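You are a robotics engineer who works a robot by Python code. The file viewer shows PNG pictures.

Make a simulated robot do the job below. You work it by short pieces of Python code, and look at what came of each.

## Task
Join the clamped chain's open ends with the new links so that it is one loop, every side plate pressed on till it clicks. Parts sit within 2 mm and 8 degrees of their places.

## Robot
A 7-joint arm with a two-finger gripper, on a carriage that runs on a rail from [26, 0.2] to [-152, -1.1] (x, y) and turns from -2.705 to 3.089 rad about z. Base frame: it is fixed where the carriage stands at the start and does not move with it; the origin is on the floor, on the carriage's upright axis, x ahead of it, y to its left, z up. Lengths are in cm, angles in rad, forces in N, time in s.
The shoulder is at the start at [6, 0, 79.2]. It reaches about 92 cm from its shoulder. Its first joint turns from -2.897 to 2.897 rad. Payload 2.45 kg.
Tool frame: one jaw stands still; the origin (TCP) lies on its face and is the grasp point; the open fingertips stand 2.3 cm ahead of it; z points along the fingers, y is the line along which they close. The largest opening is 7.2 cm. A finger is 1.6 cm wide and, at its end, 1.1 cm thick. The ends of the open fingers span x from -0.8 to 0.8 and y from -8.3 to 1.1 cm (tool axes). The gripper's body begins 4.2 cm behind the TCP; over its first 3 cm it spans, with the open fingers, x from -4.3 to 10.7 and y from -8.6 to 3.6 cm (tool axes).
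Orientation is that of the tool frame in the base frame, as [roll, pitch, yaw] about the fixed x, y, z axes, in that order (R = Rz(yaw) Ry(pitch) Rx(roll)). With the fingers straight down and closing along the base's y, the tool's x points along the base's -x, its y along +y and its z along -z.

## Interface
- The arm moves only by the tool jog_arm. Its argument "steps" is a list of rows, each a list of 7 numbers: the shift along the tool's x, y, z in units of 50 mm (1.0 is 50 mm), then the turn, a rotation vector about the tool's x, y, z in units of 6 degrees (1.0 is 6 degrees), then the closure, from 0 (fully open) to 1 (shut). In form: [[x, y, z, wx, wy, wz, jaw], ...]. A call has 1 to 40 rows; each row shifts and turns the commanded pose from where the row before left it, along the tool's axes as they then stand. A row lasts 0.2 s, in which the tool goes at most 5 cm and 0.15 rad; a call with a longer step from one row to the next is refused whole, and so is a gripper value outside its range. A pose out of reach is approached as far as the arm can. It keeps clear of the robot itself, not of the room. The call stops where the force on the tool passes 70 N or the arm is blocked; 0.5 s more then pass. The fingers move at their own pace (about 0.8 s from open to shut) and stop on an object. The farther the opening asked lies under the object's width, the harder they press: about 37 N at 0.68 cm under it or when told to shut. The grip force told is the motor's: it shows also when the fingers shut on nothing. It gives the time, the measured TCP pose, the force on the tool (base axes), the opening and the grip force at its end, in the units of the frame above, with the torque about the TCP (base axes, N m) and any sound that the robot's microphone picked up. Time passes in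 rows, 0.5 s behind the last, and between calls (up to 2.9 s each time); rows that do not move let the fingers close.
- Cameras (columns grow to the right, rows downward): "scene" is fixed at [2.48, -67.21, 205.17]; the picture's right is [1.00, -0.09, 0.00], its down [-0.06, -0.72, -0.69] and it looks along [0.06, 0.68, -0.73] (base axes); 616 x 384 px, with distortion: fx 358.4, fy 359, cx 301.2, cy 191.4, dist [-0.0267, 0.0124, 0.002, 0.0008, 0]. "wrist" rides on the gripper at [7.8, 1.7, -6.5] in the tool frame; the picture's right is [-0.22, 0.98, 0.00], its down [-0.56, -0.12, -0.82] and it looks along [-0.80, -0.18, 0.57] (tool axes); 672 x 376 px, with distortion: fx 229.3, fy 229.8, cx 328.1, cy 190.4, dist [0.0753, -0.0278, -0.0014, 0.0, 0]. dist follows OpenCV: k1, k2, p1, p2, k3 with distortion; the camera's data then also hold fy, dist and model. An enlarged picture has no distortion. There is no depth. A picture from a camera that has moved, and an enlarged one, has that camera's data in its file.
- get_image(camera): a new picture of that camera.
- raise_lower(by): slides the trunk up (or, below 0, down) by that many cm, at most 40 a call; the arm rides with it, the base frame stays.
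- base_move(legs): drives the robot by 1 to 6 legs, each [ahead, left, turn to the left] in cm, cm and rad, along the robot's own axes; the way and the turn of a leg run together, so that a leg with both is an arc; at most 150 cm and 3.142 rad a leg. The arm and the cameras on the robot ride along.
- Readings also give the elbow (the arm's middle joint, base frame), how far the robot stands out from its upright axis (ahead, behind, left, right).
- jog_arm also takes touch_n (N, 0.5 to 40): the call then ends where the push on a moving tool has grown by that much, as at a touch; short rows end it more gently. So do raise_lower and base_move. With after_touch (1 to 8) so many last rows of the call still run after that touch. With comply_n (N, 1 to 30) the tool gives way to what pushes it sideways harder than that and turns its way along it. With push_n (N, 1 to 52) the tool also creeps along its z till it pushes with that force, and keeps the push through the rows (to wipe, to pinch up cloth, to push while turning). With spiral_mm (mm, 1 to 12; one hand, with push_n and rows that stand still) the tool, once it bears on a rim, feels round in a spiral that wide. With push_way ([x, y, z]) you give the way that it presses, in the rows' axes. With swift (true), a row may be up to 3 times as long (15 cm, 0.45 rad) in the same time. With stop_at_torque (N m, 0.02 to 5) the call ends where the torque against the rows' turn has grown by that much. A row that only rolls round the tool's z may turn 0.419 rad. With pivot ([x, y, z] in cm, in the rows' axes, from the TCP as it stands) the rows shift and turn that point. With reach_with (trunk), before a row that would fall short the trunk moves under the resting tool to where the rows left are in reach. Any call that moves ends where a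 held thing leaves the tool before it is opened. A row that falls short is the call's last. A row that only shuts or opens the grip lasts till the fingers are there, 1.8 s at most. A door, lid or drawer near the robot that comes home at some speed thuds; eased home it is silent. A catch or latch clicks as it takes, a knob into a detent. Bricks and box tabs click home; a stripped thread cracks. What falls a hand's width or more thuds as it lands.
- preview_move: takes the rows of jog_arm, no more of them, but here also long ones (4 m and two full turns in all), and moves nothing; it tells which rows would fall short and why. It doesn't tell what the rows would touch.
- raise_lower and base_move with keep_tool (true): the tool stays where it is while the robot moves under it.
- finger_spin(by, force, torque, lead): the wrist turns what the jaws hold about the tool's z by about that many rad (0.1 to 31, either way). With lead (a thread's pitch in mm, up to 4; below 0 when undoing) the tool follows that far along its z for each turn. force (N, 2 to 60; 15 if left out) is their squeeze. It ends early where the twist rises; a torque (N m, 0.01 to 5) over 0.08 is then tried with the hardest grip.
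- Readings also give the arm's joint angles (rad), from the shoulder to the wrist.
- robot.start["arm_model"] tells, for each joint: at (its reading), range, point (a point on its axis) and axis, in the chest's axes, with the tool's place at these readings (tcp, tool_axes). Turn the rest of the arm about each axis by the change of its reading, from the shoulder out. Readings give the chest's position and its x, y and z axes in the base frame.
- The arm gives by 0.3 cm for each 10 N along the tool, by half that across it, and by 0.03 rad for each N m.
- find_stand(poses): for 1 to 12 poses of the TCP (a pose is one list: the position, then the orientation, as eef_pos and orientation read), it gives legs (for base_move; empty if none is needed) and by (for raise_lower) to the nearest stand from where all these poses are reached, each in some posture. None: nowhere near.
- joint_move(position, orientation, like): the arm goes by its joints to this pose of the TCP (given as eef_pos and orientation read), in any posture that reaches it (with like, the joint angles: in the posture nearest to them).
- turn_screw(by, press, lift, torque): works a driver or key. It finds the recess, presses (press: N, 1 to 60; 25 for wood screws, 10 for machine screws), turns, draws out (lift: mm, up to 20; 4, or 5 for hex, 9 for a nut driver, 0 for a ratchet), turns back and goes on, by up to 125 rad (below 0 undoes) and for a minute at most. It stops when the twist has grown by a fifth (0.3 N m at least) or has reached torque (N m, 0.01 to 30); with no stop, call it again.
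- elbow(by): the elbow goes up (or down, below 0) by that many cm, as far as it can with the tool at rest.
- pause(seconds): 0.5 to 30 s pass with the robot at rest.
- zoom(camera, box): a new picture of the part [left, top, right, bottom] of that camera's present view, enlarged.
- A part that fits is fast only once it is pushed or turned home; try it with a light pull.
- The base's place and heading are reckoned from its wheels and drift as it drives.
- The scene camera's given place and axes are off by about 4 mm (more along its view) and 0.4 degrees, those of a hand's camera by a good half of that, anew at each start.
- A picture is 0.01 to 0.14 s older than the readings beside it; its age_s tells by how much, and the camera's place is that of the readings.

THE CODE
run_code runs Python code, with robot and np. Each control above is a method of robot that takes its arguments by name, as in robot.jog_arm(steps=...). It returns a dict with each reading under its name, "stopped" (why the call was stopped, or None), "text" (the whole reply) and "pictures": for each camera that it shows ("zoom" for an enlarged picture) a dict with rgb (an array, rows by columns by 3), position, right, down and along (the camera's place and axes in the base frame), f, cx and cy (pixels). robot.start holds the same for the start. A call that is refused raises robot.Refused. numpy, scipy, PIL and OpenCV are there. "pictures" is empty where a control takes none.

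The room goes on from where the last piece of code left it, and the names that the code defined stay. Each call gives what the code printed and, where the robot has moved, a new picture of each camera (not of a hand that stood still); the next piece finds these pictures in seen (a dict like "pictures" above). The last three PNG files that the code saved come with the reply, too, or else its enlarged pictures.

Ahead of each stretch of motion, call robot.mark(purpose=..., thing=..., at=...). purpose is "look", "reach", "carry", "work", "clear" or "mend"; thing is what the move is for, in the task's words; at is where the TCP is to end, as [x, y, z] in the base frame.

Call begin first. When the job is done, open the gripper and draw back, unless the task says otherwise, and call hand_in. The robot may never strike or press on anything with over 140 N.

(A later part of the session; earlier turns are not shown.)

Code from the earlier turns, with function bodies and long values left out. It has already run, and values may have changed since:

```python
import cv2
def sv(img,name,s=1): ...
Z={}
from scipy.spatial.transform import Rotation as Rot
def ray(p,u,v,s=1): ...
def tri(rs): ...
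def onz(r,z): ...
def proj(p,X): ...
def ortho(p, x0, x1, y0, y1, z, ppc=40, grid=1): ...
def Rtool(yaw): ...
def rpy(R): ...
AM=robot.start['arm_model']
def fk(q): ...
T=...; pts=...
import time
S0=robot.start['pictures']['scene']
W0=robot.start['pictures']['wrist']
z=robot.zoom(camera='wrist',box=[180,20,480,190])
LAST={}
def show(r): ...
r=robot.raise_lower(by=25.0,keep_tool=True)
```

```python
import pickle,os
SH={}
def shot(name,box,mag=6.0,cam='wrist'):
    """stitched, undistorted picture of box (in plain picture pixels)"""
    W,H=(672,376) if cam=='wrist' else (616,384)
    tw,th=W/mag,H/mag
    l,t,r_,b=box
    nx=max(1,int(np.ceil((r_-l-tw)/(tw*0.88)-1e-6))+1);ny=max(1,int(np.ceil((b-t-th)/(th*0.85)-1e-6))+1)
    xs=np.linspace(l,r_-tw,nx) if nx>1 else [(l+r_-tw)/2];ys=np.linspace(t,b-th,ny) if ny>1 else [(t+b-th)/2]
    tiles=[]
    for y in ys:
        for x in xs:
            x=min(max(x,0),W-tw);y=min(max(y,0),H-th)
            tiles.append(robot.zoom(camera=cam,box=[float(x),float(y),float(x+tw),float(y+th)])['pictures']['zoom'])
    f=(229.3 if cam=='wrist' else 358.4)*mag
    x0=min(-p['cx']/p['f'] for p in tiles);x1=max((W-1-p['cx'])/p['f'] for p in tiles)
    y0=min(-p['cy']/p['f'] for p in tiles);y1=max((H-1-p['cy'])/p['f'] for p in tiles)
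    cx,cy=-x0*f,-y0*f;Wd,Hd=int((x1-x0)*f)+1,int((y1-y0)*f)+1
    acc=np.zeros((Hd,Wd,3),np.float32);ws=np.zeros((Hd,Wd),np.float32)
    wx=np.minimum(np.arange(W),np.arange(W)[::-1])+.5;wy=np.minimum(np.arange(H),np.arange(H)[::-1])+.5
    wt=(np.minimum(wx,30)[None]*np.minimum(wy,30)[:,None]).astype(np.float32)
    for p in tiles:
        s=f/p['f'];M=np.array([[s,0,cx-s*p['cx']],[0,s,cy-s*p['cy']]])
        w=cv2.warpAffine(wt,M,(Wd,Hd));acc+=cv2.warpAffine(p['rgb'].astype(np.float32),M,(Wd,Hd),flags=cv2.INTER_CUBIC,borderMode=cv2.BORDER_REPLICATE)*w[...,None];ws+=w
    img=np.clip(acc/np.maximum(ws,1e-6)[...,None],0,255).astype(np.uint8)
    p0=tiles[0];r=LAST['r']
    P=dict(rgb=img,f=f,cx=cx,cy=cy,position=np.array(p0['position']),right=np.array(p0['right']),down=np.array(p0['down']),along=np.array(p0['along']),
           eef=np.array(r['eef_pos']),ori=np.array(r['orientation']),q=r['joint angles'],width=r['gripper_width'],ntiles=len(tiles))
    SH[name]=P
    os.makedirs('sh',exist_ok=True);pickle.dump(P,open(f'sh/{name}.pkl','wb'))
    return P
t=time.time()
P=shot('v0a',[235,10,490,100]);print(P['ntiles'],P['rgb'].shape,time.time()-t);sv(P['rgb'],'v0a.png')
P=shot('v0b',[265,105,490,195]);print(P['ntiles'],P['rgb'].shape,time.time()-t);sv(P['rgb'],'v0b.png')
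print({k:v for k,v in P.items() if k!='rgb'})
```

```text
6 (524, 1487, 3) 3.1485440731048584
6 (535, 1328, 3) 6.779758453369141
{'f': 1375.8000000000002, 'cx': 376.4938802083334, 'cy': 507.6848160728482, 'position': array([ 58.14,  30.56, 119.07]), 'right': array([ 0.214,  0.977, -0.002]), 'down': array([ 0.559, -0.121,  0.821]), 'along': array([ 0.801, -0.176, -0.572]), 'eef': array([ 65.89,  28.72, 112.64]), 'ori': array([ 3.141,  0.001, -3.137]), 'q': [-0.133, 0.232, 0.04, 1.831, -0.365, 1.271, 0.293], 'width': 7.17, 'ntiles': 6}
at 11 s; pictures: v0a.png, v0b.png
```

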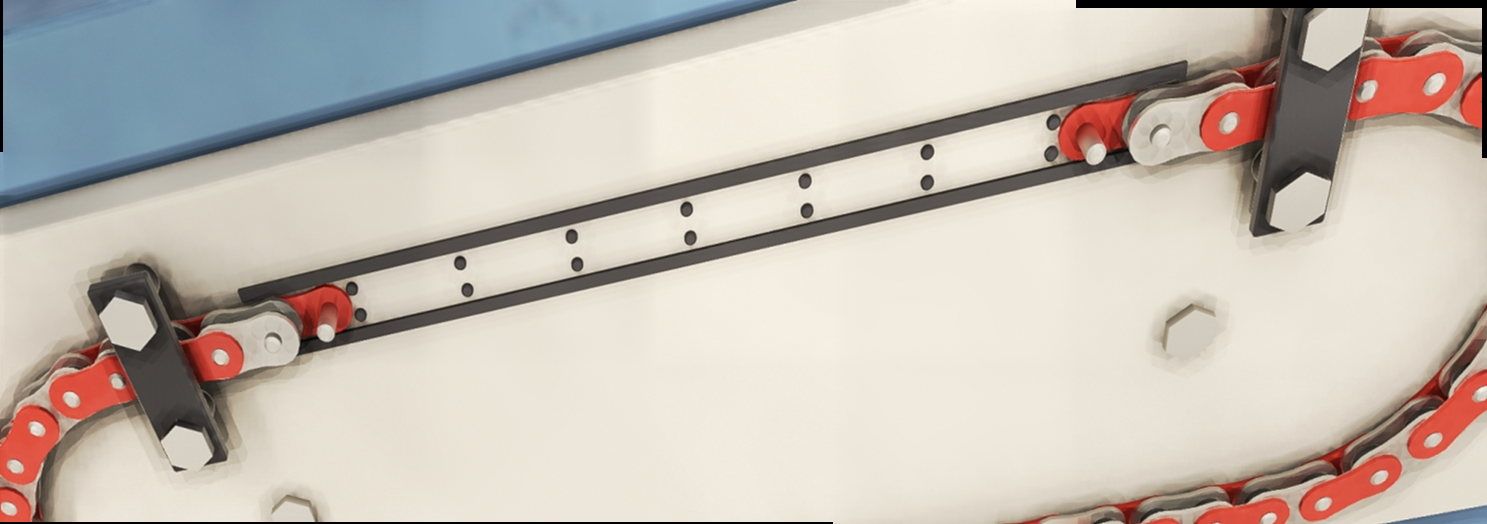

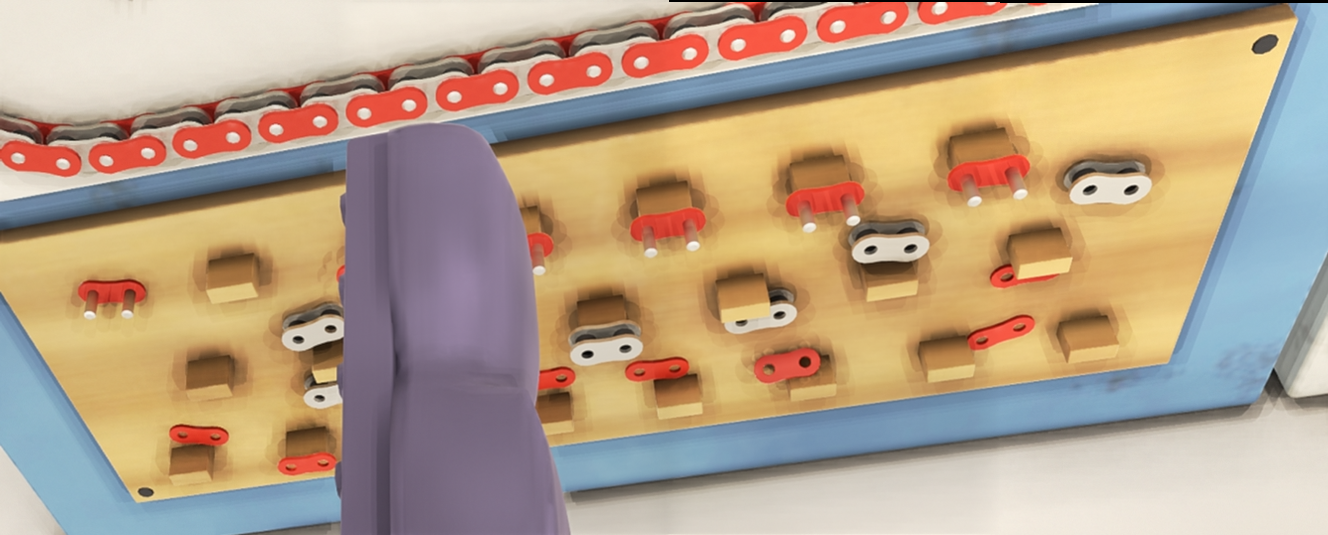

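```python
P=shot('fo1',[100,145,212,280]);sv(P['rgb'],'fo1.png',1.5);print(P['rgb'].shape)
P=shot('fo2',[290,115,402,270]);sv(P['rgb'],'fo2.png',1.5);print(P['rgb'].shape)
prs={'woodscrew':('v0b',(1265,44),(1058,401)),'dot1a':('v0a',(927,152),(495,143)),'dot1b':('v0a',(927,182),(495,161)),
'dot2a':('v0a',(805,181),(374,160)),'dot3a':('v0a',(686,209),(255,177)),'dot4a':('v0a',(571,236),(138,193)),
'pinEnd':('v0a',(1095,154),(659,169)),'pinEnd0':('v0a',(1161,138),(722,160)),'chainpin':('v0a',(1229,123),(787,152)),
'pl1 p1':('v0b',(1020,193),(793,552)),'pl1 p2':('v0b',(974,201),(741,557)),'pl2 p1':('v0b',(853,220),(606,573)),'pl2 p2':('v0b',(809,227),(557,578))}
for k,(s,a,w) in prs.items():
    print(k,*tri([ray(SH[s],*a),ray(Z['w'],*w,s=2)]))
# hand camera in the tool frame, from the start readings
def Rof(o): return Rot.from_euler('xyz',o).as_matrix()
R0=Rof(robot.start['orientation']);p0=np.array(robot.start['eef_pos'])
tc0=R0.T@(W0['position']-p0);Rc0=R0.T@np.c_[W0['right'],W0['down'],W0['along']];print(tc0,Rc0)
R1=Rof(P['ori']);print(R1.T@(P['position']-P['eef']),R1.T@np.c_[P['right'],P['down'],P['along']])
print({k:v for k,v in seen['wrist'].items() if k!='rgb'}, repr(LAST['r']['eef_pos']),repr(LAST['r']['orientation']))
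```

```text
(789, 657, 3)
(921, 668, 3)
woodscrew [87.308 49.825 86.116] [0.045, 0.045]
dot1a [72.499 35.586 87.115] [0.05, 0.05]
dot1b [73.082 35.585 87.138] [0.049, 0.049]
dot2a [72.519 33.049 87.108] [0.051, 0.051]
dot3a [72.524 30.5   87.121] [0.057, 0.057]
dot4a [72.541 27.955 87.106] [0.059, 0.059]
pinEnd [72.798 38.762 88.161] [0.052, 0.052]
pinEnd0 [72.774 40.026 88.166] [0.049, 0.049]
chainpin [72.771 41.309 88.186] [0.05, 0.05]
pl1 p1 [89.115 42.96  88.66 ] [0.069, 0.069]
pl1 p2 [89.205 41.698 88.605] [0.053, 0.053]
pl2 p1 [89.12  38.254 88.707] [0.053, 0.053]
pl2 p2 [89.154 36.998 88.684] [0.057, 0.057]
[ 7.765  1.848 -6.461] [[-0.219 -0.558 -0.8  ]
 [ 0.976 -0.126 -0.18 ]
 [-0.    -0.82   0.572]]
[ 7.735  1.879 -6.437] [[-0.218 -0.559 -0.8  ]
 [ 0.976 -0.123 -0.181]
 [ 0.003 -0.82   0.572]]
{'position': array([ 58.14,  30.56, 119.07]), 'right': array([ 0.214,  0.977, -0.002]), 'down': array([ 0.559, -0.121,  0.821]), 'along': array([ 0.801, -0.176, -0.572]), 'f': 229.3, 'cx': 328.1, 'cy': 190.4, 'fy': 229.8, 'dist': array([ 0.075, -0.028, -0.001,  0.   ,  0.   ]), 'model': 'radial', 'age_s': 0.124} [65.89, 28.72, 112.64] [3.141, 0.001, -3.137]
at 11 s; pictures: fo1.png, fo2.png
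```

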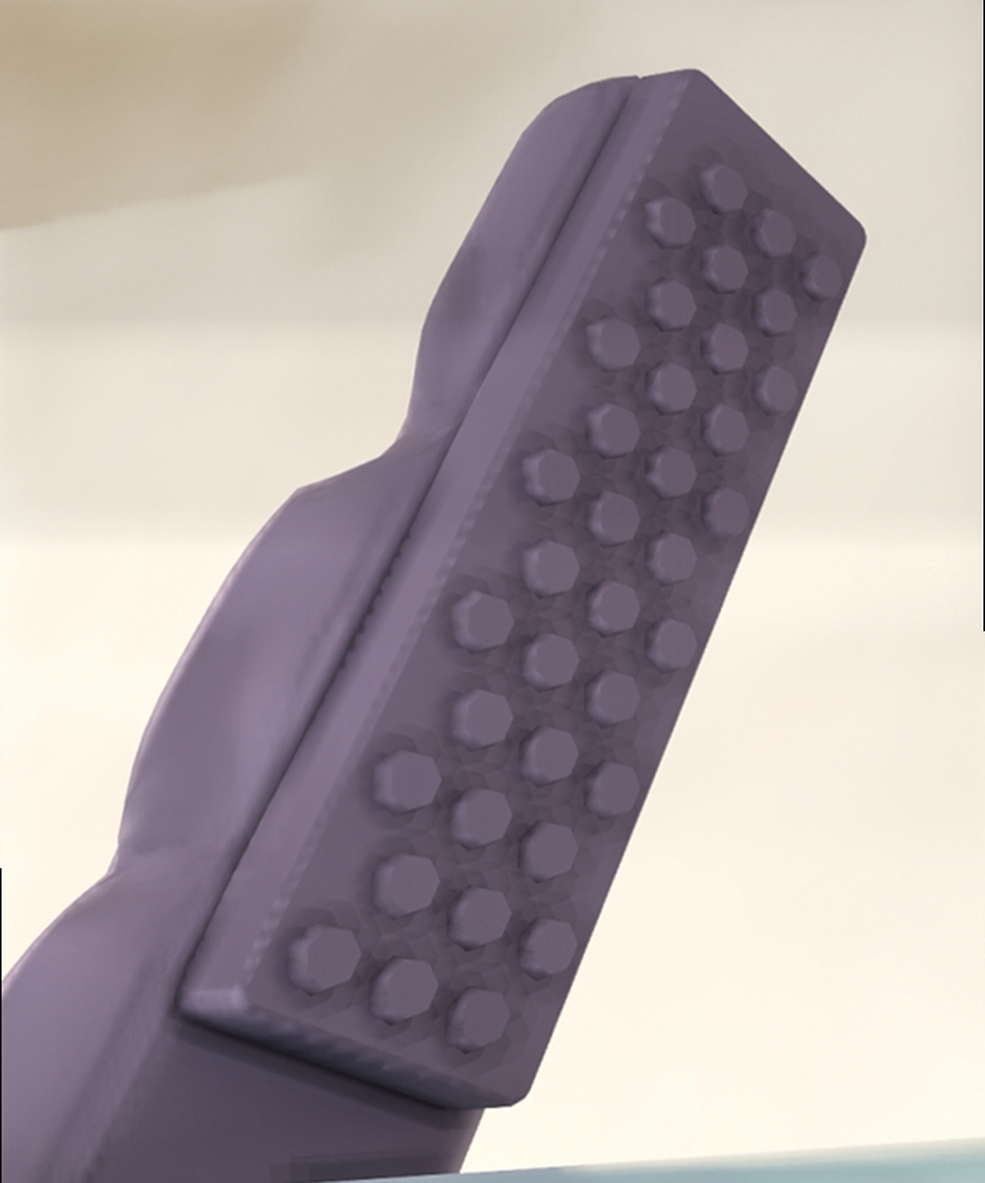

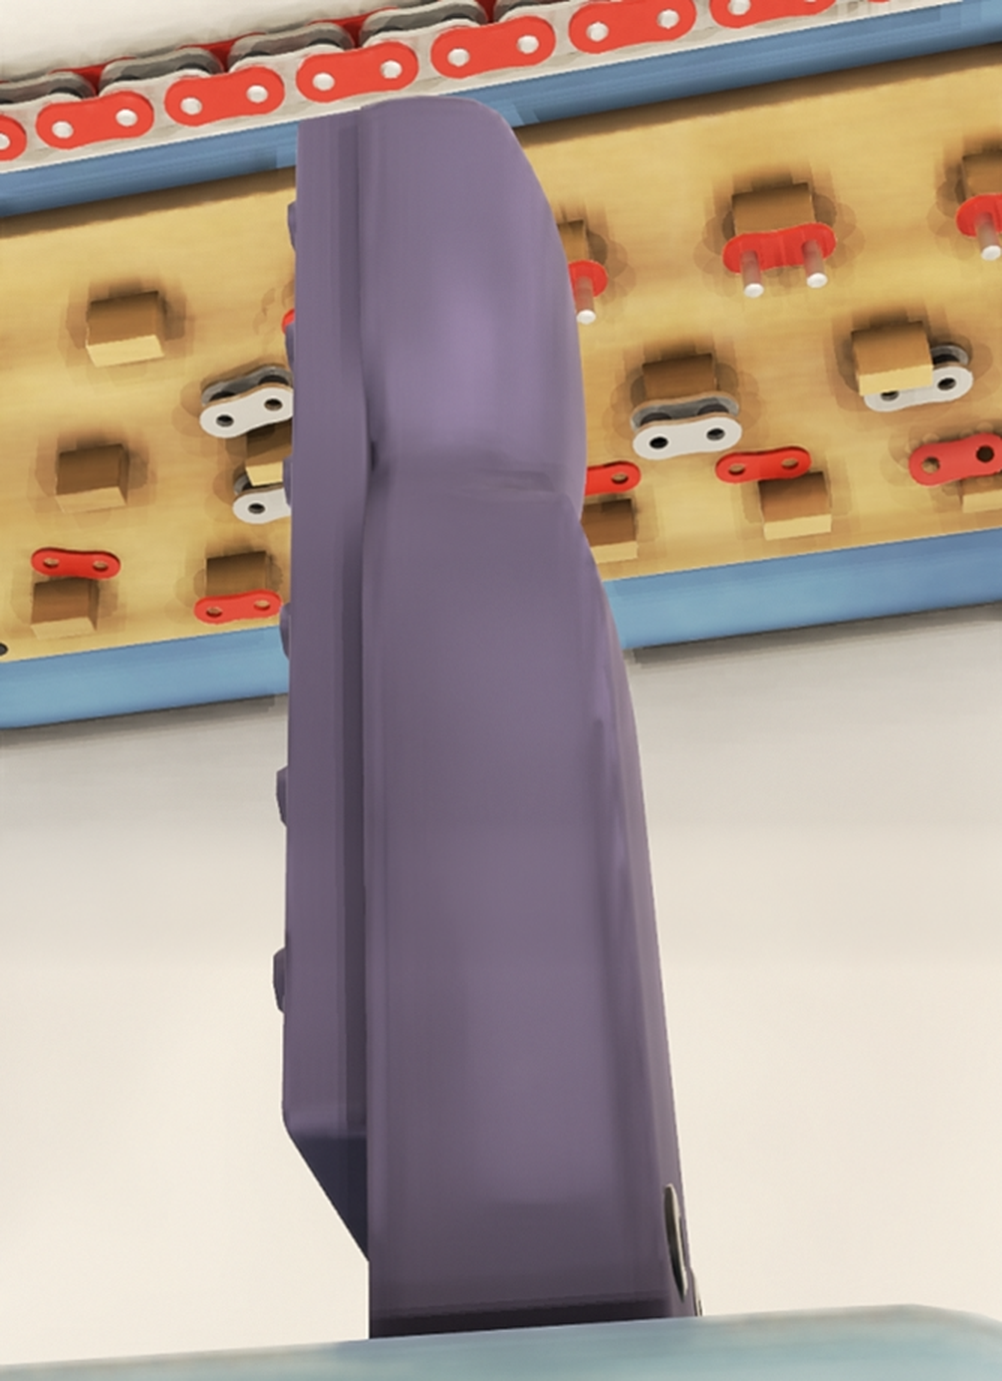

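```python
from scipy.spatial.transform import Slerp
from scipy.interpolate import PchipInterpolator
ST={'p':np.array(LAST['r']['eef_pos']),'R':Rof(LAST['r']['orientation']),'jaw':0.0}
LOG=[]
def jw(w): return float(np.clip(1-w/7.2,0,1))
def rows_from(poses,jaws,p=None,R=None):
    p=ST['p'].copy() if p is None else p;R=ST['R'].copy() if R is None else R
    rows=[]
    for (pn,Rn),j in zip(poses,jaws):
        d=R.T@(pn-p)/5.0;w=Rot.from_matrix(R.T@Rn).as_rotvec()/np.radians(6)
        rows.append([float(x) for x in np.r_[d,w,j]]);p,R=pn,Rn
    return rows
def path(pts,R1=None,n=None,jaw=None,v=16.,w=0.6,rspan=(0,1),jspan=(0,0.7),rad=2.0):
    """smooth path through corner points (corners rounded), turning on the way"""
    P=[ST['p']]+[np.array(x,float) for x in pts]
    dense=[P[0]]
    for i in range(1,len(P)):
        if i<len(P)-1:
            a,b=P[i]-P[i-1],P[i+1]-P[i];la,lb=np.linalg.norm(a),np.linalg.norm(b);c=min(rad,la*0.5,lb*0.5)
            s,e=P[i]-a/la*c,P[i]+b/lb*c
            for t in np.linspace(0,1,12): dense.append((1-t)**2*s+2*t*(1-t)*P[i]+t*t*e)
        else: dense.append(P[i])
    dense=np.array(dense);L=np.r_[0,np.cumsum(np.linalg.norm(np.diff(dense,axis=0),axis=1))]
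    R0=ST['R'];R1=R0 if R1 is None else R1
    rv=Rot.from_matrix(R0.T@R1).as_rotvec();ang=np.linalg.norm(rv)
    if n is None: n=int(np.clip(np.ceil(max(L[-1]/v*1.5+0.35,ang/(w*(rspan[1]-rspan[0]))*1.25)/0.2),2,38))
    t=np.arange(1,n+1)/n;s=t*t*(3-2*t)
    def ease(x): 
        x=np.clip(x,0,1);a=0.18
        return np.where(x<a,x*x/(2*a*(1-a)),np.where(x>1-a,1-(1-x)**2/(2*a*(1-a)),(x-a/2)/(1-a)))
    sr=ease((t-rspan[0])/(rspan[1]-rspan[0]))
    poses=[(np.array([np.interp(si*L[-1],L,dense[:,k]) for k in range(3)]) if L[-1]>0 else dense[-1],R0@Rot.from_rotvec(rv*ri).as_matrix()) for si,ri in zip(s,sr)]
    j1=ST['jaw'] if jaw is None else jaw
    jaws=[j1 if ti>jspan[0] else ST['jaw'] for ti in t]
    return poses,jaws
def run(poses,jaws,quiet=False,**kw):
    rows=rows_from(poses,jaws)
    r=robot.jog_arm(steps=rows,**kw);LAST['r']=r
    ST['p'],ST['R']=poses[-1][0].copy(),poses[-1][1].copy();ST['jaw']=jaws[-1]
    e=np.array(r['eef_pos'])-ST['p'];er=Rot.from_matrix(Rof(r['orientation'])@ST['R'].T).as_rotvec()
    LOG.append(dict(cmd=ST['p'].copy(),R=ST['R'].copy(),r={k:v for k,v in r.items() if k!='pictures'},cam={k:v for k,v in r['pictures'].get('wrist',{}).items() if k!='rgb'}))
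    known=('time_s','eef_pos','orientation','wrist_force','moment','gripper_width','grasp_force','joint angles','elbow','trunk travel','robot x','stands out','chest ','at ')
    extra=[l for l in r['text'].split('\n') if not l.startswith(known)]
    if not quiet: print(f"t {r['time_s']} pos {r['eef_pos']} err {e.round(2)} rot {er.round(4)} F {r['wrist_force']} M {r['moment']} w {r['gripper_width']} g {r['grasp_force']} j4 {r['joint angles'][3]} cz {r['chest position'][2]}",r['stopped'] or '',extra or '')
    return r
def go(pts,R1=None,**kw):
    pk={k:kw.pop(k) for k in list(kw) if k in('n','jaw','v','w','rspan','jspan','rad')}
    return run(*path(pts,R1,**pk),**kw)
def prev(pts,R1=None,**kw):
    return robot.preview_move(steps=rows_from(*path(pts,R1,**kw)))['text']
RA=Rtool(0)
tgt=[89.45,42.3,94.2]
txt=prev([tgt],RA,jaw=jw(1.8));print(txt)
```

```text
every row is in reach
at 11 s; pictures: scene, wrist
```

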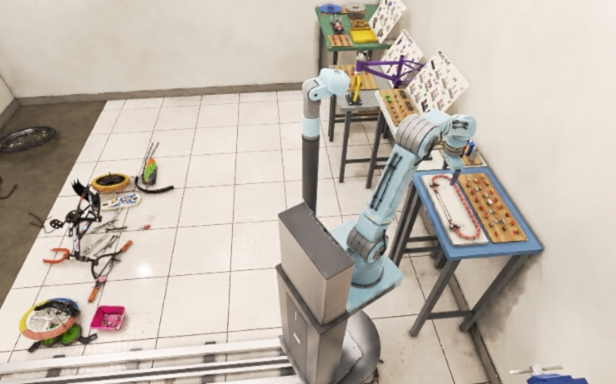

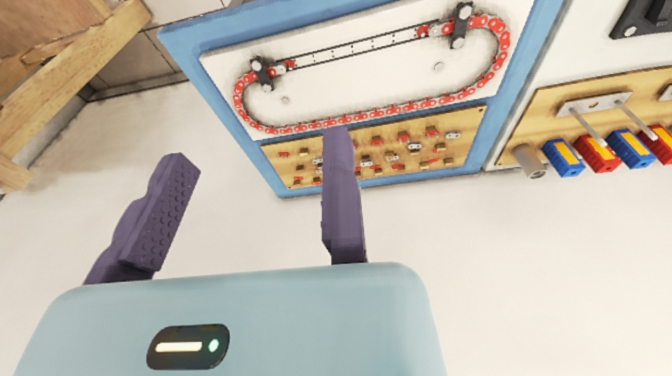

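```python
robot.mark(purpose='reach',thing='first pin link',at=tgt)
r=go([tgt],RA,jaw=jw(1.8));print(r['text'])
print({k:v for k,v in r['pictures']['wrist'].items() if k!='rgb'})
P=shot('h1',[215,50,440,275]);print(P['ntiles'],P['rgb'].shape);sv(P['rgb'],'h1.png')
```

```text
t 14.5 pos [89.54, 42.21, 94.39] err [ 0.09 -0.09  0.19] rot [-0.003 -0.001 -0.003] F [-0.2, 0.0, 0.5] M [-0.03, 0.01, 0.02] w 1.86 g 0.1 j4 0.724 cz 104.06  ["joints allow a turn about the tool's z of: [1.571, -4.887]"]
time_s: 14.5
eef_pos: [89.54, 42.21, 94.39]
orientation: [3.141, 0.003, 1.568]
wrist_force: [-0.2, 0.0, 0.5]
moment: [-0.03, 0.01, 0.02]
gripper_width: 1.86
grasp_force: 0.1
joint angles: [-0.22, 1.145, -0.311, 0.724, -0.164, 1.552, 1.595]
elbow: [61.15, 26.27, 117.79]
joints allow a turn about the tool's z of: [1.571, -4.887]
trunk travel left (down, up): [-52.5, 6.5]
robot x, y, heading: [25.92, 0.41, 0.472]
stands out: [83.8, 183.2, 99.6, 21.9]
chest position: [25.62, 0.27, 104.06]
chest axes: [[0.8915, 0.453, -0.0001], [-0.453, 0.8915, -0.0002], [0.0, 0.0002, 1.0]]
Traceback (most recent call last):
  File "code11", line 3, in <module>
    print({k:v for k,v in r['pictures']['wrist'].items() if k!='rgb'})
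                          ~~~~~~~~~~~~~^^^^^^^^^
KeyError: 'wrist'
at 15 s; pictures: scene, wrist
```

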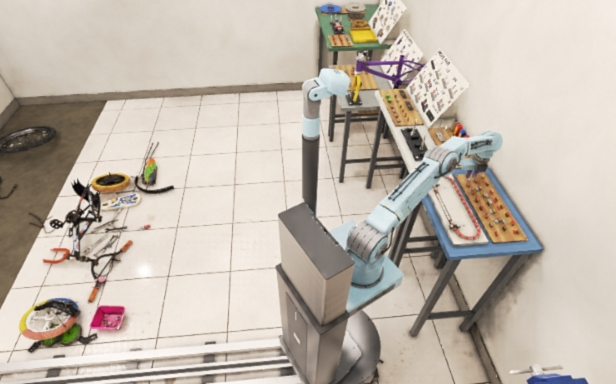

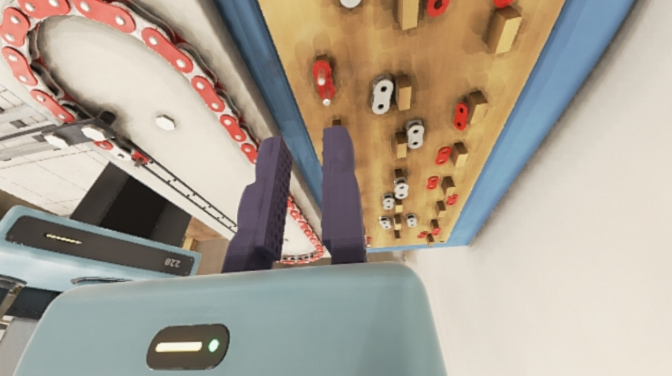

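```python
P=shot('h1',[245,0,530,275]);print(P['ntiles'],P['rgb'].shape);sv(P['rgb'],'h1.png')
print({k:v for k,v in P.items() if k!='rgb'})
R1=Rof(P['ori']);print(R1.T@(P['position']-P['eef']),R1.T@np.c_[P['right'],P['down'],P['along']])
P=shot('h1g',[60,100,260,250]);sv(P['rgb'],'h1g.png')
```

```text
15 (1605, 1673, 3)
{'f': 1375.8000000000002, 'cx': 493.9966353790614, 'cy': 1103.2321716957076, 'position': array([ 91.32,  50.29, 100.81]), 'right': array([ 0.976, -0.22 ,  0.001]), 'down': array([-0.127, -0.559,  0.82 ]), 'along': array([-0.179, -0.8  , -0.573]), 'eef': array([89.54, 42.21, 94.39]), 'ori': array([3.141, 0.003, 1.568]), 'q': [-0.22, 1.145, -0.311, 0.724, -0.164, 1.552, 1.595], 'width': 1.86, 'ntiles': 15}
[ 8.066  1.761 -6.443] [[-0.217 -0.562 -0.799]
 [ 0.976 -0.125 -0.178]
 [ 0.    -0.818  0.575]]
at 15 s; pictures: h1.png, h1g.png
```

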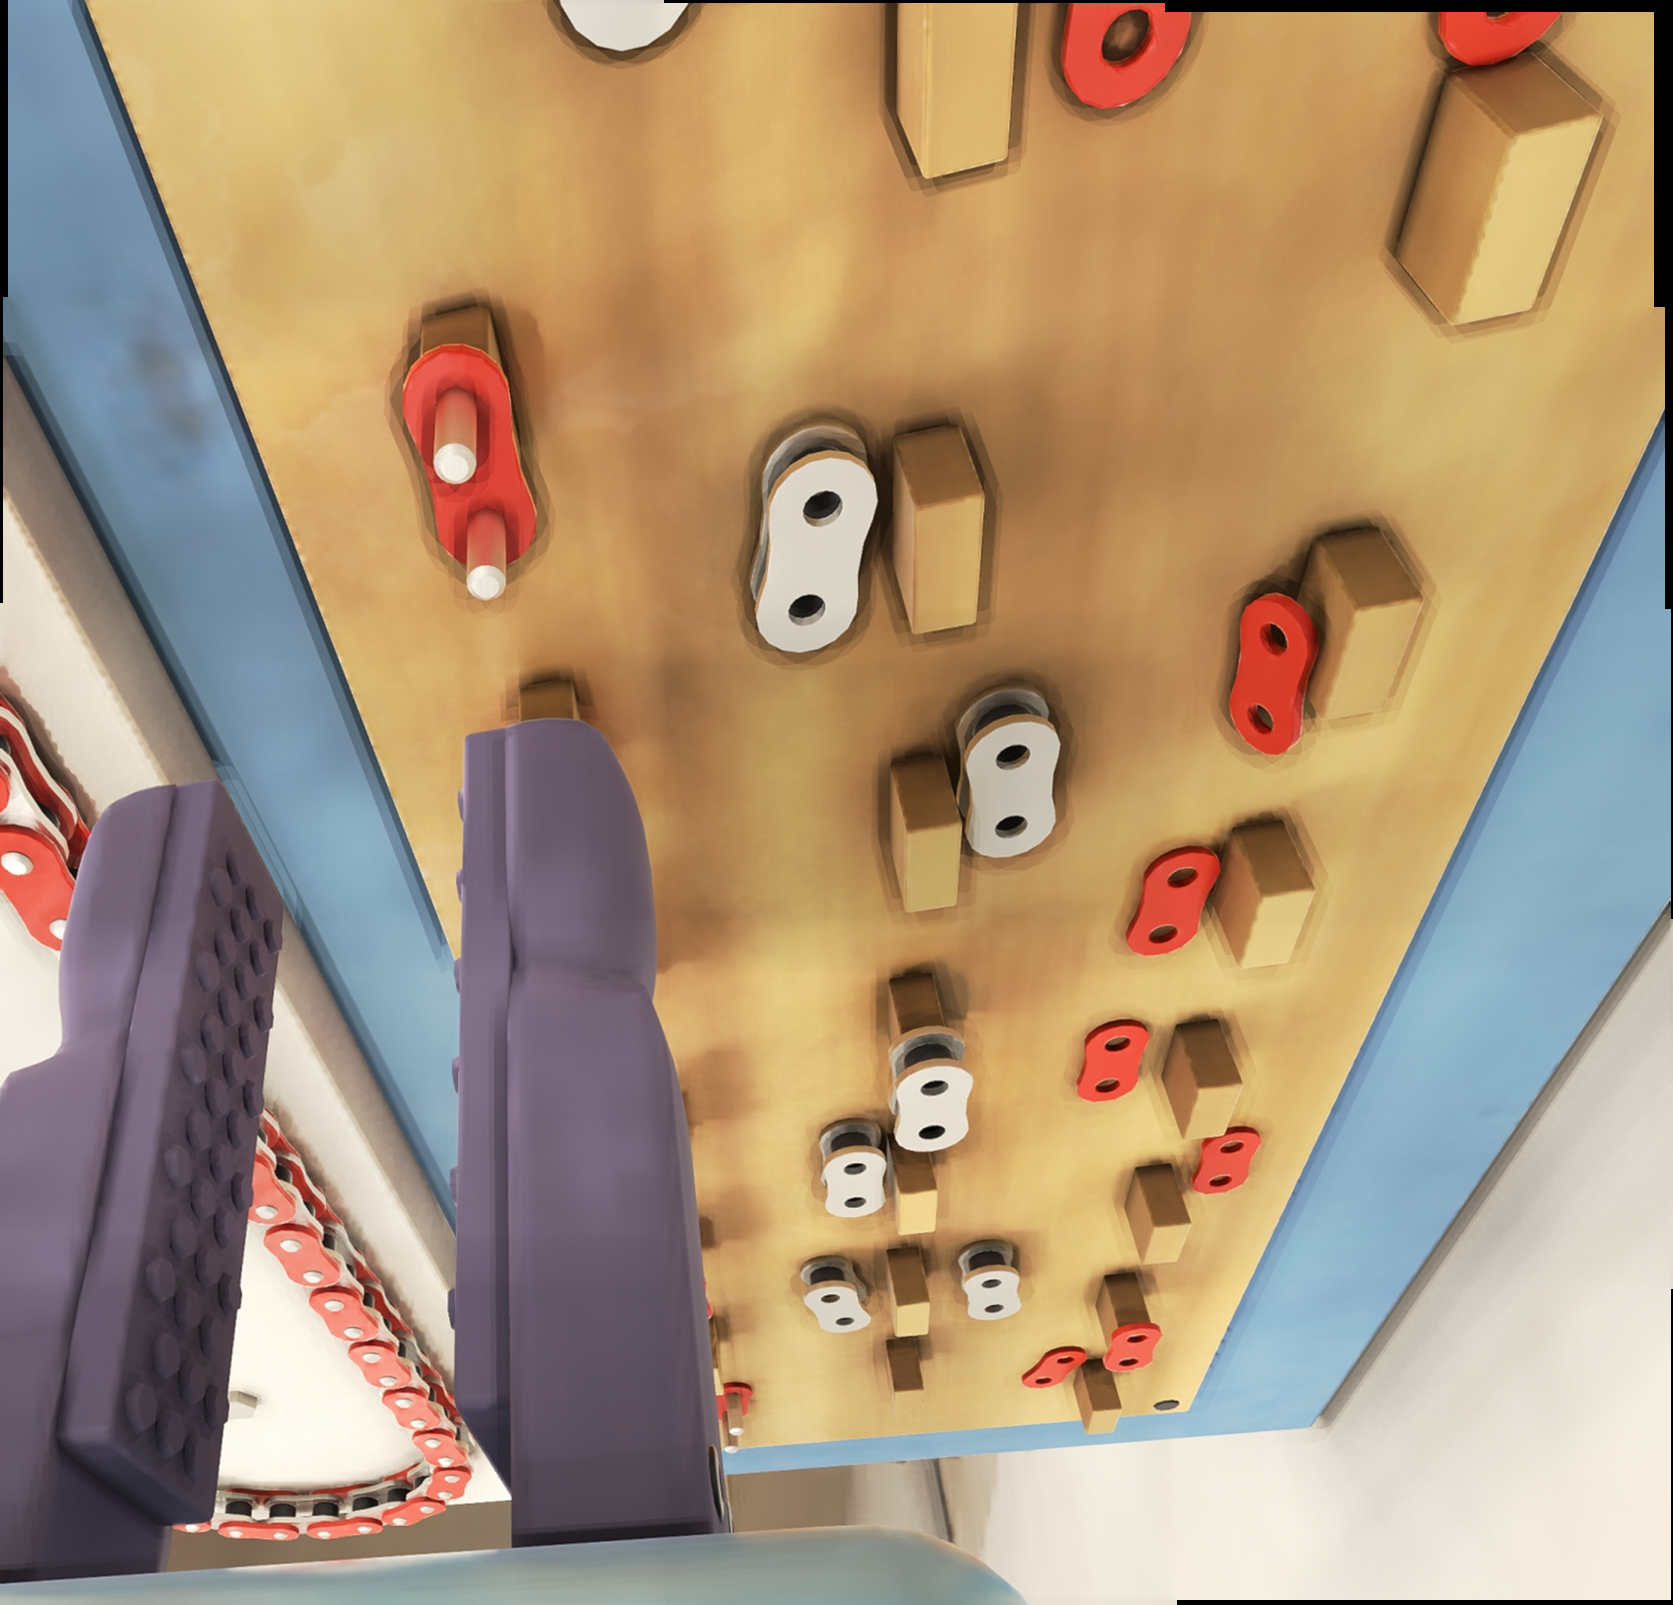

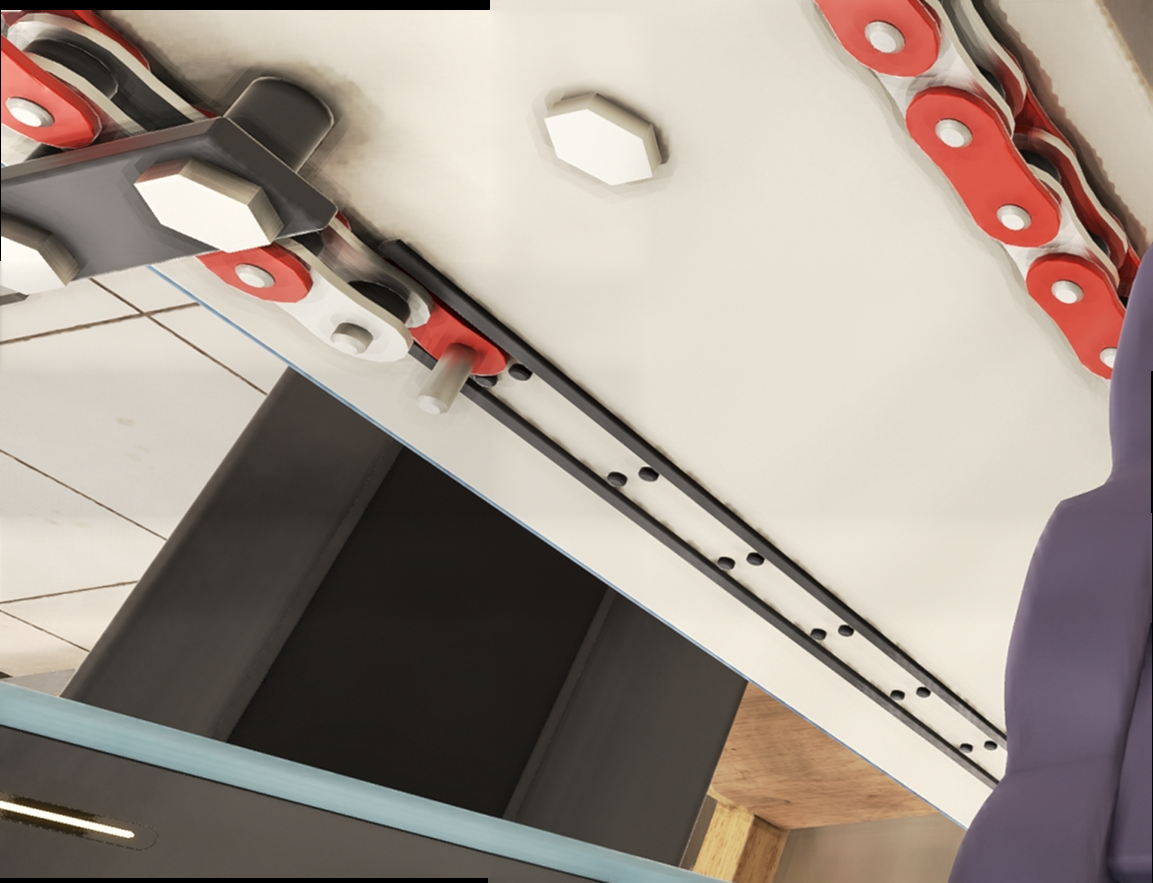

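```python
prs={'P1a':(('v0b',1020,193),('h1',455,466)),'P1b':(('v0b',974,201),('h1',486,585)),
'I2a':(('v0b',910,247),('h1',822,508)),'I2b':(('v0b',871,250),('h1',807,609)),
'I4a':(('v0b',625,349),('h1',934,1088)),'I4b':(('v0b',588,353),('h1',932,1133)),
'S4a':(('v0b',673,367),('h1',1182,877)),'S4b':(('v0b',640,371),('h1',1162,934)),
'S3a':(('v0b',805,362),('h1',1274,637)),'S3b':(('v0b',769,370),('h1',1261,718)),
'S7a':(('v0b',321,463),('h1',1137,1338)),'S7b':(('v0b',291,467),('h1',1128,1362)),
'screw2':(('v0b',146,492),('h1',1167,1405)),
'post(2,2) c1':(('v0b',917,291),('h1',983,495)),'post(2,2) c2':(('v0b',869,299),('h1',977,624)),
'd1a':(('v0a',927,152),('h1g',617,480)),'d1b':(('v0a',927,182),('h1g',648,475)),'d2a':(('v0a',805,181),('h1g',726,564)),'d5a':(('v0a',460,263),('h1g',966,749)),
'pinEnd':(('v0a',1095,154),('h1g',430,405)),'pinEnd0':(('v0a',1161,138),('h1g',347,342)),'chainpin':(('v0a',1229,123),('h1g',253,278))}
TR={}
for k,v in prs.items():
    TR[k]=tri([ray(SH[s],u,w) for s,u,w in v]);print(k,*TR[k])
def camtool(P,tc,Rc):
    return dict(f=P['f'],cx=P['cx'],cy=P['cy'],position=tc,right=Rc[:,0],down=Rc[:,1],along=Rc[:,2],rgb=P['rgb'])
U,_,Vt=np.linalg.svd(Rc0);Rc0=U@Vt
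tcn=np.array([7.8,1.7,-6.5])
print(proj(camtool(SH['h1'],tcn,Rc0),[[.8,0,2.3],[.8,-1.86,2.3],[-.8,-1.86,2.3]]))
print(proj(camtool(SH['fo1'],tcn,Rc0),[[.8,-7.17,2.3],[-.8,-7.17,2.3]])*1.5)
c=(TR['I2a'][0]+TR['I2b'][0])/2
a=ortho(SH['h1'],c[0]-2,c[0]+2,c[1]-2,c[1]+2,c[2],150,0.5)
c=(TR['P1a'][0]+TR['P1b'][0])/2
b=ortho(SH['h1'],c[0]-2,c[0]+2,c[1]-2,c[1]+2,c[2]-0.9,150,0.5)
sv(np.hstack([a[:600,:600],b[:600,:600]]),'o.png')
```

```text
P1a [89.422 43.127 88.232] [0.112, 0.112]
P1b [89.425 41.824 88.268] [0.107, 0.107]
I2a [93.049 40.715 86.36 ] [0.068, 0.068]
I2b [92.829 39.461 86.438] [0.073, 0.073]
I4a [94.288 31.214 87.98 ] [0.016, 0.016]
I4b [94.269 29.956 87.993] [0.023, 0.023]
S4a [98.309 32.91  85.757] [0.021, 0.021]
S4b [98.184 31.701 85.844] [0.026, 0.026]
S3a [98.527 37.589 86.139] [0.018, 0.018]
S3b [98.631 36.31  86.195] [0.023, 0.023]
S7a [99.226 19.314 87.363] [0.02, 0.02]
S7b [99.181 18.131 87.414] [0.029, 0.029]
screw2 [101.566  11.18   85.878] [0.022, 0.022]
post(2,2) c1 [94.639 40.927 86.948] [0.01, 0.01]
post(2,2) c2 [94.631 39.359 87.039] [0.019, 0.019]
d1a [72.414 35.712 87.029] [0.202, 0.202]
d1b [73.01  35.714 87.027] [0.199, 0.199]
d2a [72.425 33.147 87.044] [0.185, 0.185]
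d5a [72.469 25.465 87.081] [0.149, 0.149]
pinEnd [72.694 38.924 88.113] [0.236, 0.236]
pinEnd0 [72.697 40.22  88.073] [0.245, 0.245]
chainpin [72.694 41.5   88.118] [0.241, 0.241]
[[478.233 714.023]
 [257.298 754.096]
 [319.887 887.554]]
[[784.392  28.887]
 [951.844 200.386]]
at 15 s; pictures: o.png
```

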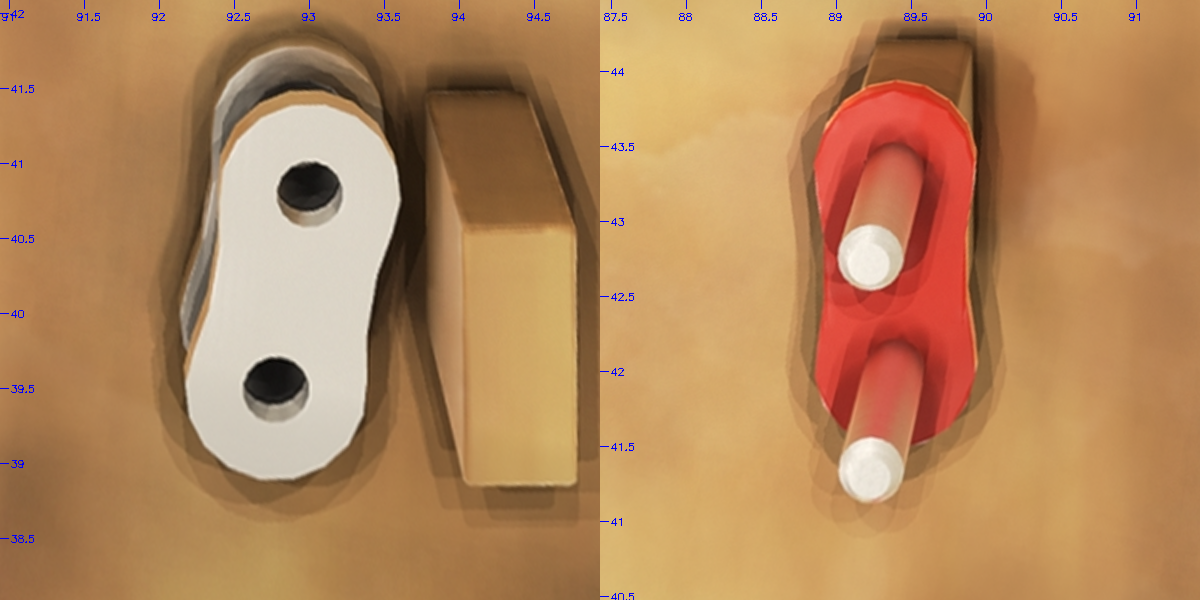

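```python
from scipy.optimize import least_squares
from scipy.ndimage import map_coordinates,gaussian_filter,gaussian_filter1d
def fimg(P):
    if '_f' not in P: P['_f']=cv2.GaussianBlur(P['rgb'].astype(np.float32),(0,0),0.7)
    return P['_f']
def edge_search(P,uv,nr,half=5,ch=None,pol=0,bias=0.25):
    im=fimg(P);ts=np.arange(-half-1,half+1.01,0.5)
    pts=uv[:,None,:]+ts[None,:,None]*nr[:,None,:]
    prof=cv2.remap(im,pts[...,0].astype(np.float32),pts[...,1].astype(np.float32),cv2.INTER_LINEAR)
    d=(prof[:,2:]-prof[:,:-2])
    if ch is None: g=np.linalg.norm(d,axis=2)
    else:
        g=d@np.array(ch,np.float32); g=np.abs(g) if pol==0 else g*pol
    t=ts[1:-1];gw=g*(1-bias*(t/half)**2)[None]
    k=np.clip(np.argmax(gw[:,1:-1],1)+1,1,len(t)-2);i=np.arange(len(k))
    a,b,c=g[i,k-1],g[i,k],g[i,k+1];den=a-2*b+c
    off=t[k]+np.where(den<-1e-6,0.25*(a-c)/np.where(den<-1e-6,den,-1),0).clip(-.5,.5)
    ok=(b>=a)&(b>=c)
    return off,np.where(ok,b,0)
def linepts(P,a,b,n=12,half=6):
    a,b=np.array(a,float),np.array(b,float);uv=a+np.linspace(0,1,n)[:,None]*(b-a);d=(b-a)/np.linalg.norm(b-a);nr=np.tile([-d[1],d[0]],(n,1))
    off,g=edge_search(P,uv,nr,half);q=uv+off[:,None]*nr
    # robust straight line
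    t=np.linspace(0,1,n);best=None
    for i in range(n):
        for j in range(i+3,n):
            l=off[i]+(off[j]-off[i])*(t-t[i])/(t[j]-t[i]);m=np.abs(off-l)<0.7
            if best is None or m.sum()>best.sum(): best=m
    return q[best]
FE={}
h=SH['h1'];o1=SH['fo1'];o2=SH['fo2']
FE['fix_v']=(h,linepts(h,(465,745),(455,1390),40));FE['fix_t']=(h,linepts(h,(472,732),(498,729),8))
FE['mv_tip']=(h,linepts(h,(227,790),(279,896),14));FE['mv_far']=(h,linepts(h,(281,960),(217,1500),40));FE['mv_t']=(h,linepts(h,(184,785),(212,781),8))
FE['o_tip']=(o1,linepts(o1,(714/1.5,82/1.5),(853/1.5,217/1.5),16));FE['o_far']=(o1,linepts(o1,(858/1.5,265/1.5),(538/1.5,1070/1.5),40));FE['o_t']=(o1,linepts(o1,(650/1.5,76/1.5),(684/1.5,70/1.5),8))
for k,(P,q) in FE.items(): print(k,len(q),q[0],q[-1])
bum=np.array([[(726,187),(775,231),(822,275)],[(672,222),(726,268),(775,311)],[(672,303),(726,347),(776,388)],[(615,342),(672,386),(727,428)],[(615,429),(672,471),(726,510)],[(552,475),(616,517),(672,557)],[(553,567),(615,607),(672,644)],[(484,620),(552,659),(614,698)],[(484,717),(552,754),(613,788)],[(409,780),(483,817),(550,851)],[(407,884),(482,916),(549,947)],[(327,958),(405,989),(479,1019)]],float)
bum=(bum+.5)/1.5-.5
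def dl(C,A,B,q):
    a,b=proj(C,[A,B]);d=(b-a)/np.linalg.norm(b-a);return (q-a)@np.array([-d[1],d[0]])
def finger_res(tc,Rc,x):
    e,hw,hb,x0,dx,z0,dz,dw1,dw2=x
    res=[];C=camtool(h,tc,Rc);w=1.86+dw1+e
    res+=[dl(C,[hw,e,2.3],[hw,e,-2],FE['fix_v'][1])*.3,dl(C,[hw,e,2.3],[hw,1,2.3],FE['fix_t'][1])*.5,dl(C,[hw,-w,2.3],[-hw,-w,2.3],FE['mv_tip'][1])*.4,dl(C,[-hw,-w,2.3],[-hw,-w,-2],FE['mv_far'][1])*.3,dl(C,[hw,-w,2.3],[hw,-w-1,2.3],FE['mv_t'][1])*.5]
    C=camtool(o1,tc,Rc);w=7.17+dw2+e
    res+=[dl(C,[hw,-w,2.3],[-hw,-w,2.3],FE['o_tip'][1])*.4,dl(C,[-hw,-w,2.3],[-hw,-w,-2],FE['o_far'][1])*.3,dl(C,[hw,-w,2.3],[hw,-w-1,2.3],FE['o_t'][1])*.5]
    X=np.array([[x0-k*dx+(dx/2 if r%2 else 0),-w+hb,z0-r*dz] for r in range(12) for k in range(3)])
    res+=[(proj(C,X)-bum.reshape(-1,2)).ravel()/0.8,[(hw-0.79)/0.02,(hb-0.06)/0.03,dw1/0.04,dw2/0.04,(x0-dx*0.75)/0.02]]
    return np.concatenate(res)
def f(x):
    Rc=Rot.from_rotvec(x[3:6]).as_matrix()@Rc0
    return np.r_[finger_res(x[:3],Rc,x[6:]),(x[:3]-tcn)/0.25,x[3:6]/0.005]
s=least_squares(f,np.r_[tcn,0,0,0,0.08,0.8,0.06,0.33,0.44,1.8,0.35,0,0]);print(s.x,np.sqrt(np.mean(s.fun**2)));print(np.sqrt(np.diag(np.linalg.inv(s.jac.T@s.jac))));print(s.fun.round(1))
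xf=s.x.copy()
```

```text
fix_v 25 [464.551 744.993] [ 453.48  1389.976]
fix_t 8 [472.152 733.314] [497.945 728.523]
mv_tip 14 [226.709 790.143] [280.524 895.252]
mv_far 32 [277.503 959.586] [ 215.269 1499.795]
mv_t 7 [184.054 785.378] [207.686 779.377]
o_tip 16 [475.978  54.689] [569.126 144.194]
o_far 40 [571.434 176.442] [358.509 713.271]
o_t 8 [433.152  49.639] [455.835  45.733]
[ 7.639  1.839 -6.105 -0.001 -0.002 -0.003  0.091  0.763  0.042  0.325  0.422  1.744  0.423 -0.034  0.036] 0.405453901588868
[0.069 0.042 0.08  0.002 0.001 0.002 0.025 0.008 0.019 0.015 0.004 0.018 0.004 0.037 0.037]
[-0.2 -0.2 -0.3 -0.1 -0.  -0.  -0.  -0.   0.1  0.1  0.   0.  -0.2 -0.   0.1  0.  -0.  -0.1 -0.   0.   0.2  0.1  0.2  0.1  0.1  0.2  0.1  0.  -0.
  0.1  0.1  0.1  0.1 -0.3 -0.4 -0.3 -0.5 -0.5 -0.5 -0.5 -0.5 -0.5 -0.6 -0.6 -0.7 -0.7 -0.6  0.2  0.3  0.2  0.3  0.2  0.3  0.2  0.3  0.3  0.1  0.3
  0.1  0.2  0.2  0.2  0.2  0.2  0.3  0.2  0.3  0.3  0.3  0.3  0.3  0.3  0.3  0.3  0.2  0.3  0.2  0.3  0.2 -0.6 -0.4 -0.2 -0.2 -0.3  0.5  0.3  0.2
  0.2  0.1  0.2  0.2  0.1  0.2  0.2  0.2  0.2  0.2  0.2  0.2  0.3  0.2  0.2 -0.1 -0.1 -0.1 -0.1 -0.1 -0.1 -0.1 -0.1 -0.1 -0.1 -0.1 -0.1 -0.  -0.1
 -0.  -0.1 -0.2 -0.1 -0.2 -0.1 -0.1 -0.1 -0.1 -0.1 -0.1 -0.1 -0.1 -0.1 -0.1 -0.1 -0.1 -0.1 -0.  -0.1 -0.  -0.1 -0.1 -0.1 -0.1 -0.1  0.2  0.1  0.1
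  0.   0.2  0.1  0.1  0.1 -0.7  0.2  0.2  1.2  0.4  0.3  0.3 -1.1 -0.4 -1.2  0.7 -0.9  0.3  0.1 -0.  -0.1  0.4  0.3  0.2  0.3  0.4  0.5 -0.6  0.2
 -0.1  0.2  0.4  0.1  0.6  0.5  0.8  0.1 -1.2  0.2  0.5 -0.2 -0.7 -0.1 -0.6 -0.5  0.5 -0.4  0.6  0.5 -0.5  0.8 -0.  -1.  -0.5  0.7 -1.1  0.2  0.5
  0.3  0.5  0.6 -0.7 -0.4 -0.1 -0.9  0.6  0.1 -1.   0.5  0.  -0.1 -0.4 -0.2  0.6  0.   0.3 -0.7 -1.4 -0.6 -0.8  0.9  0.5 -0.6  0.6  1.6 -0.2 -0.3
 -0.5]
at 15 s; pictures: none, as the robot has not moved
```

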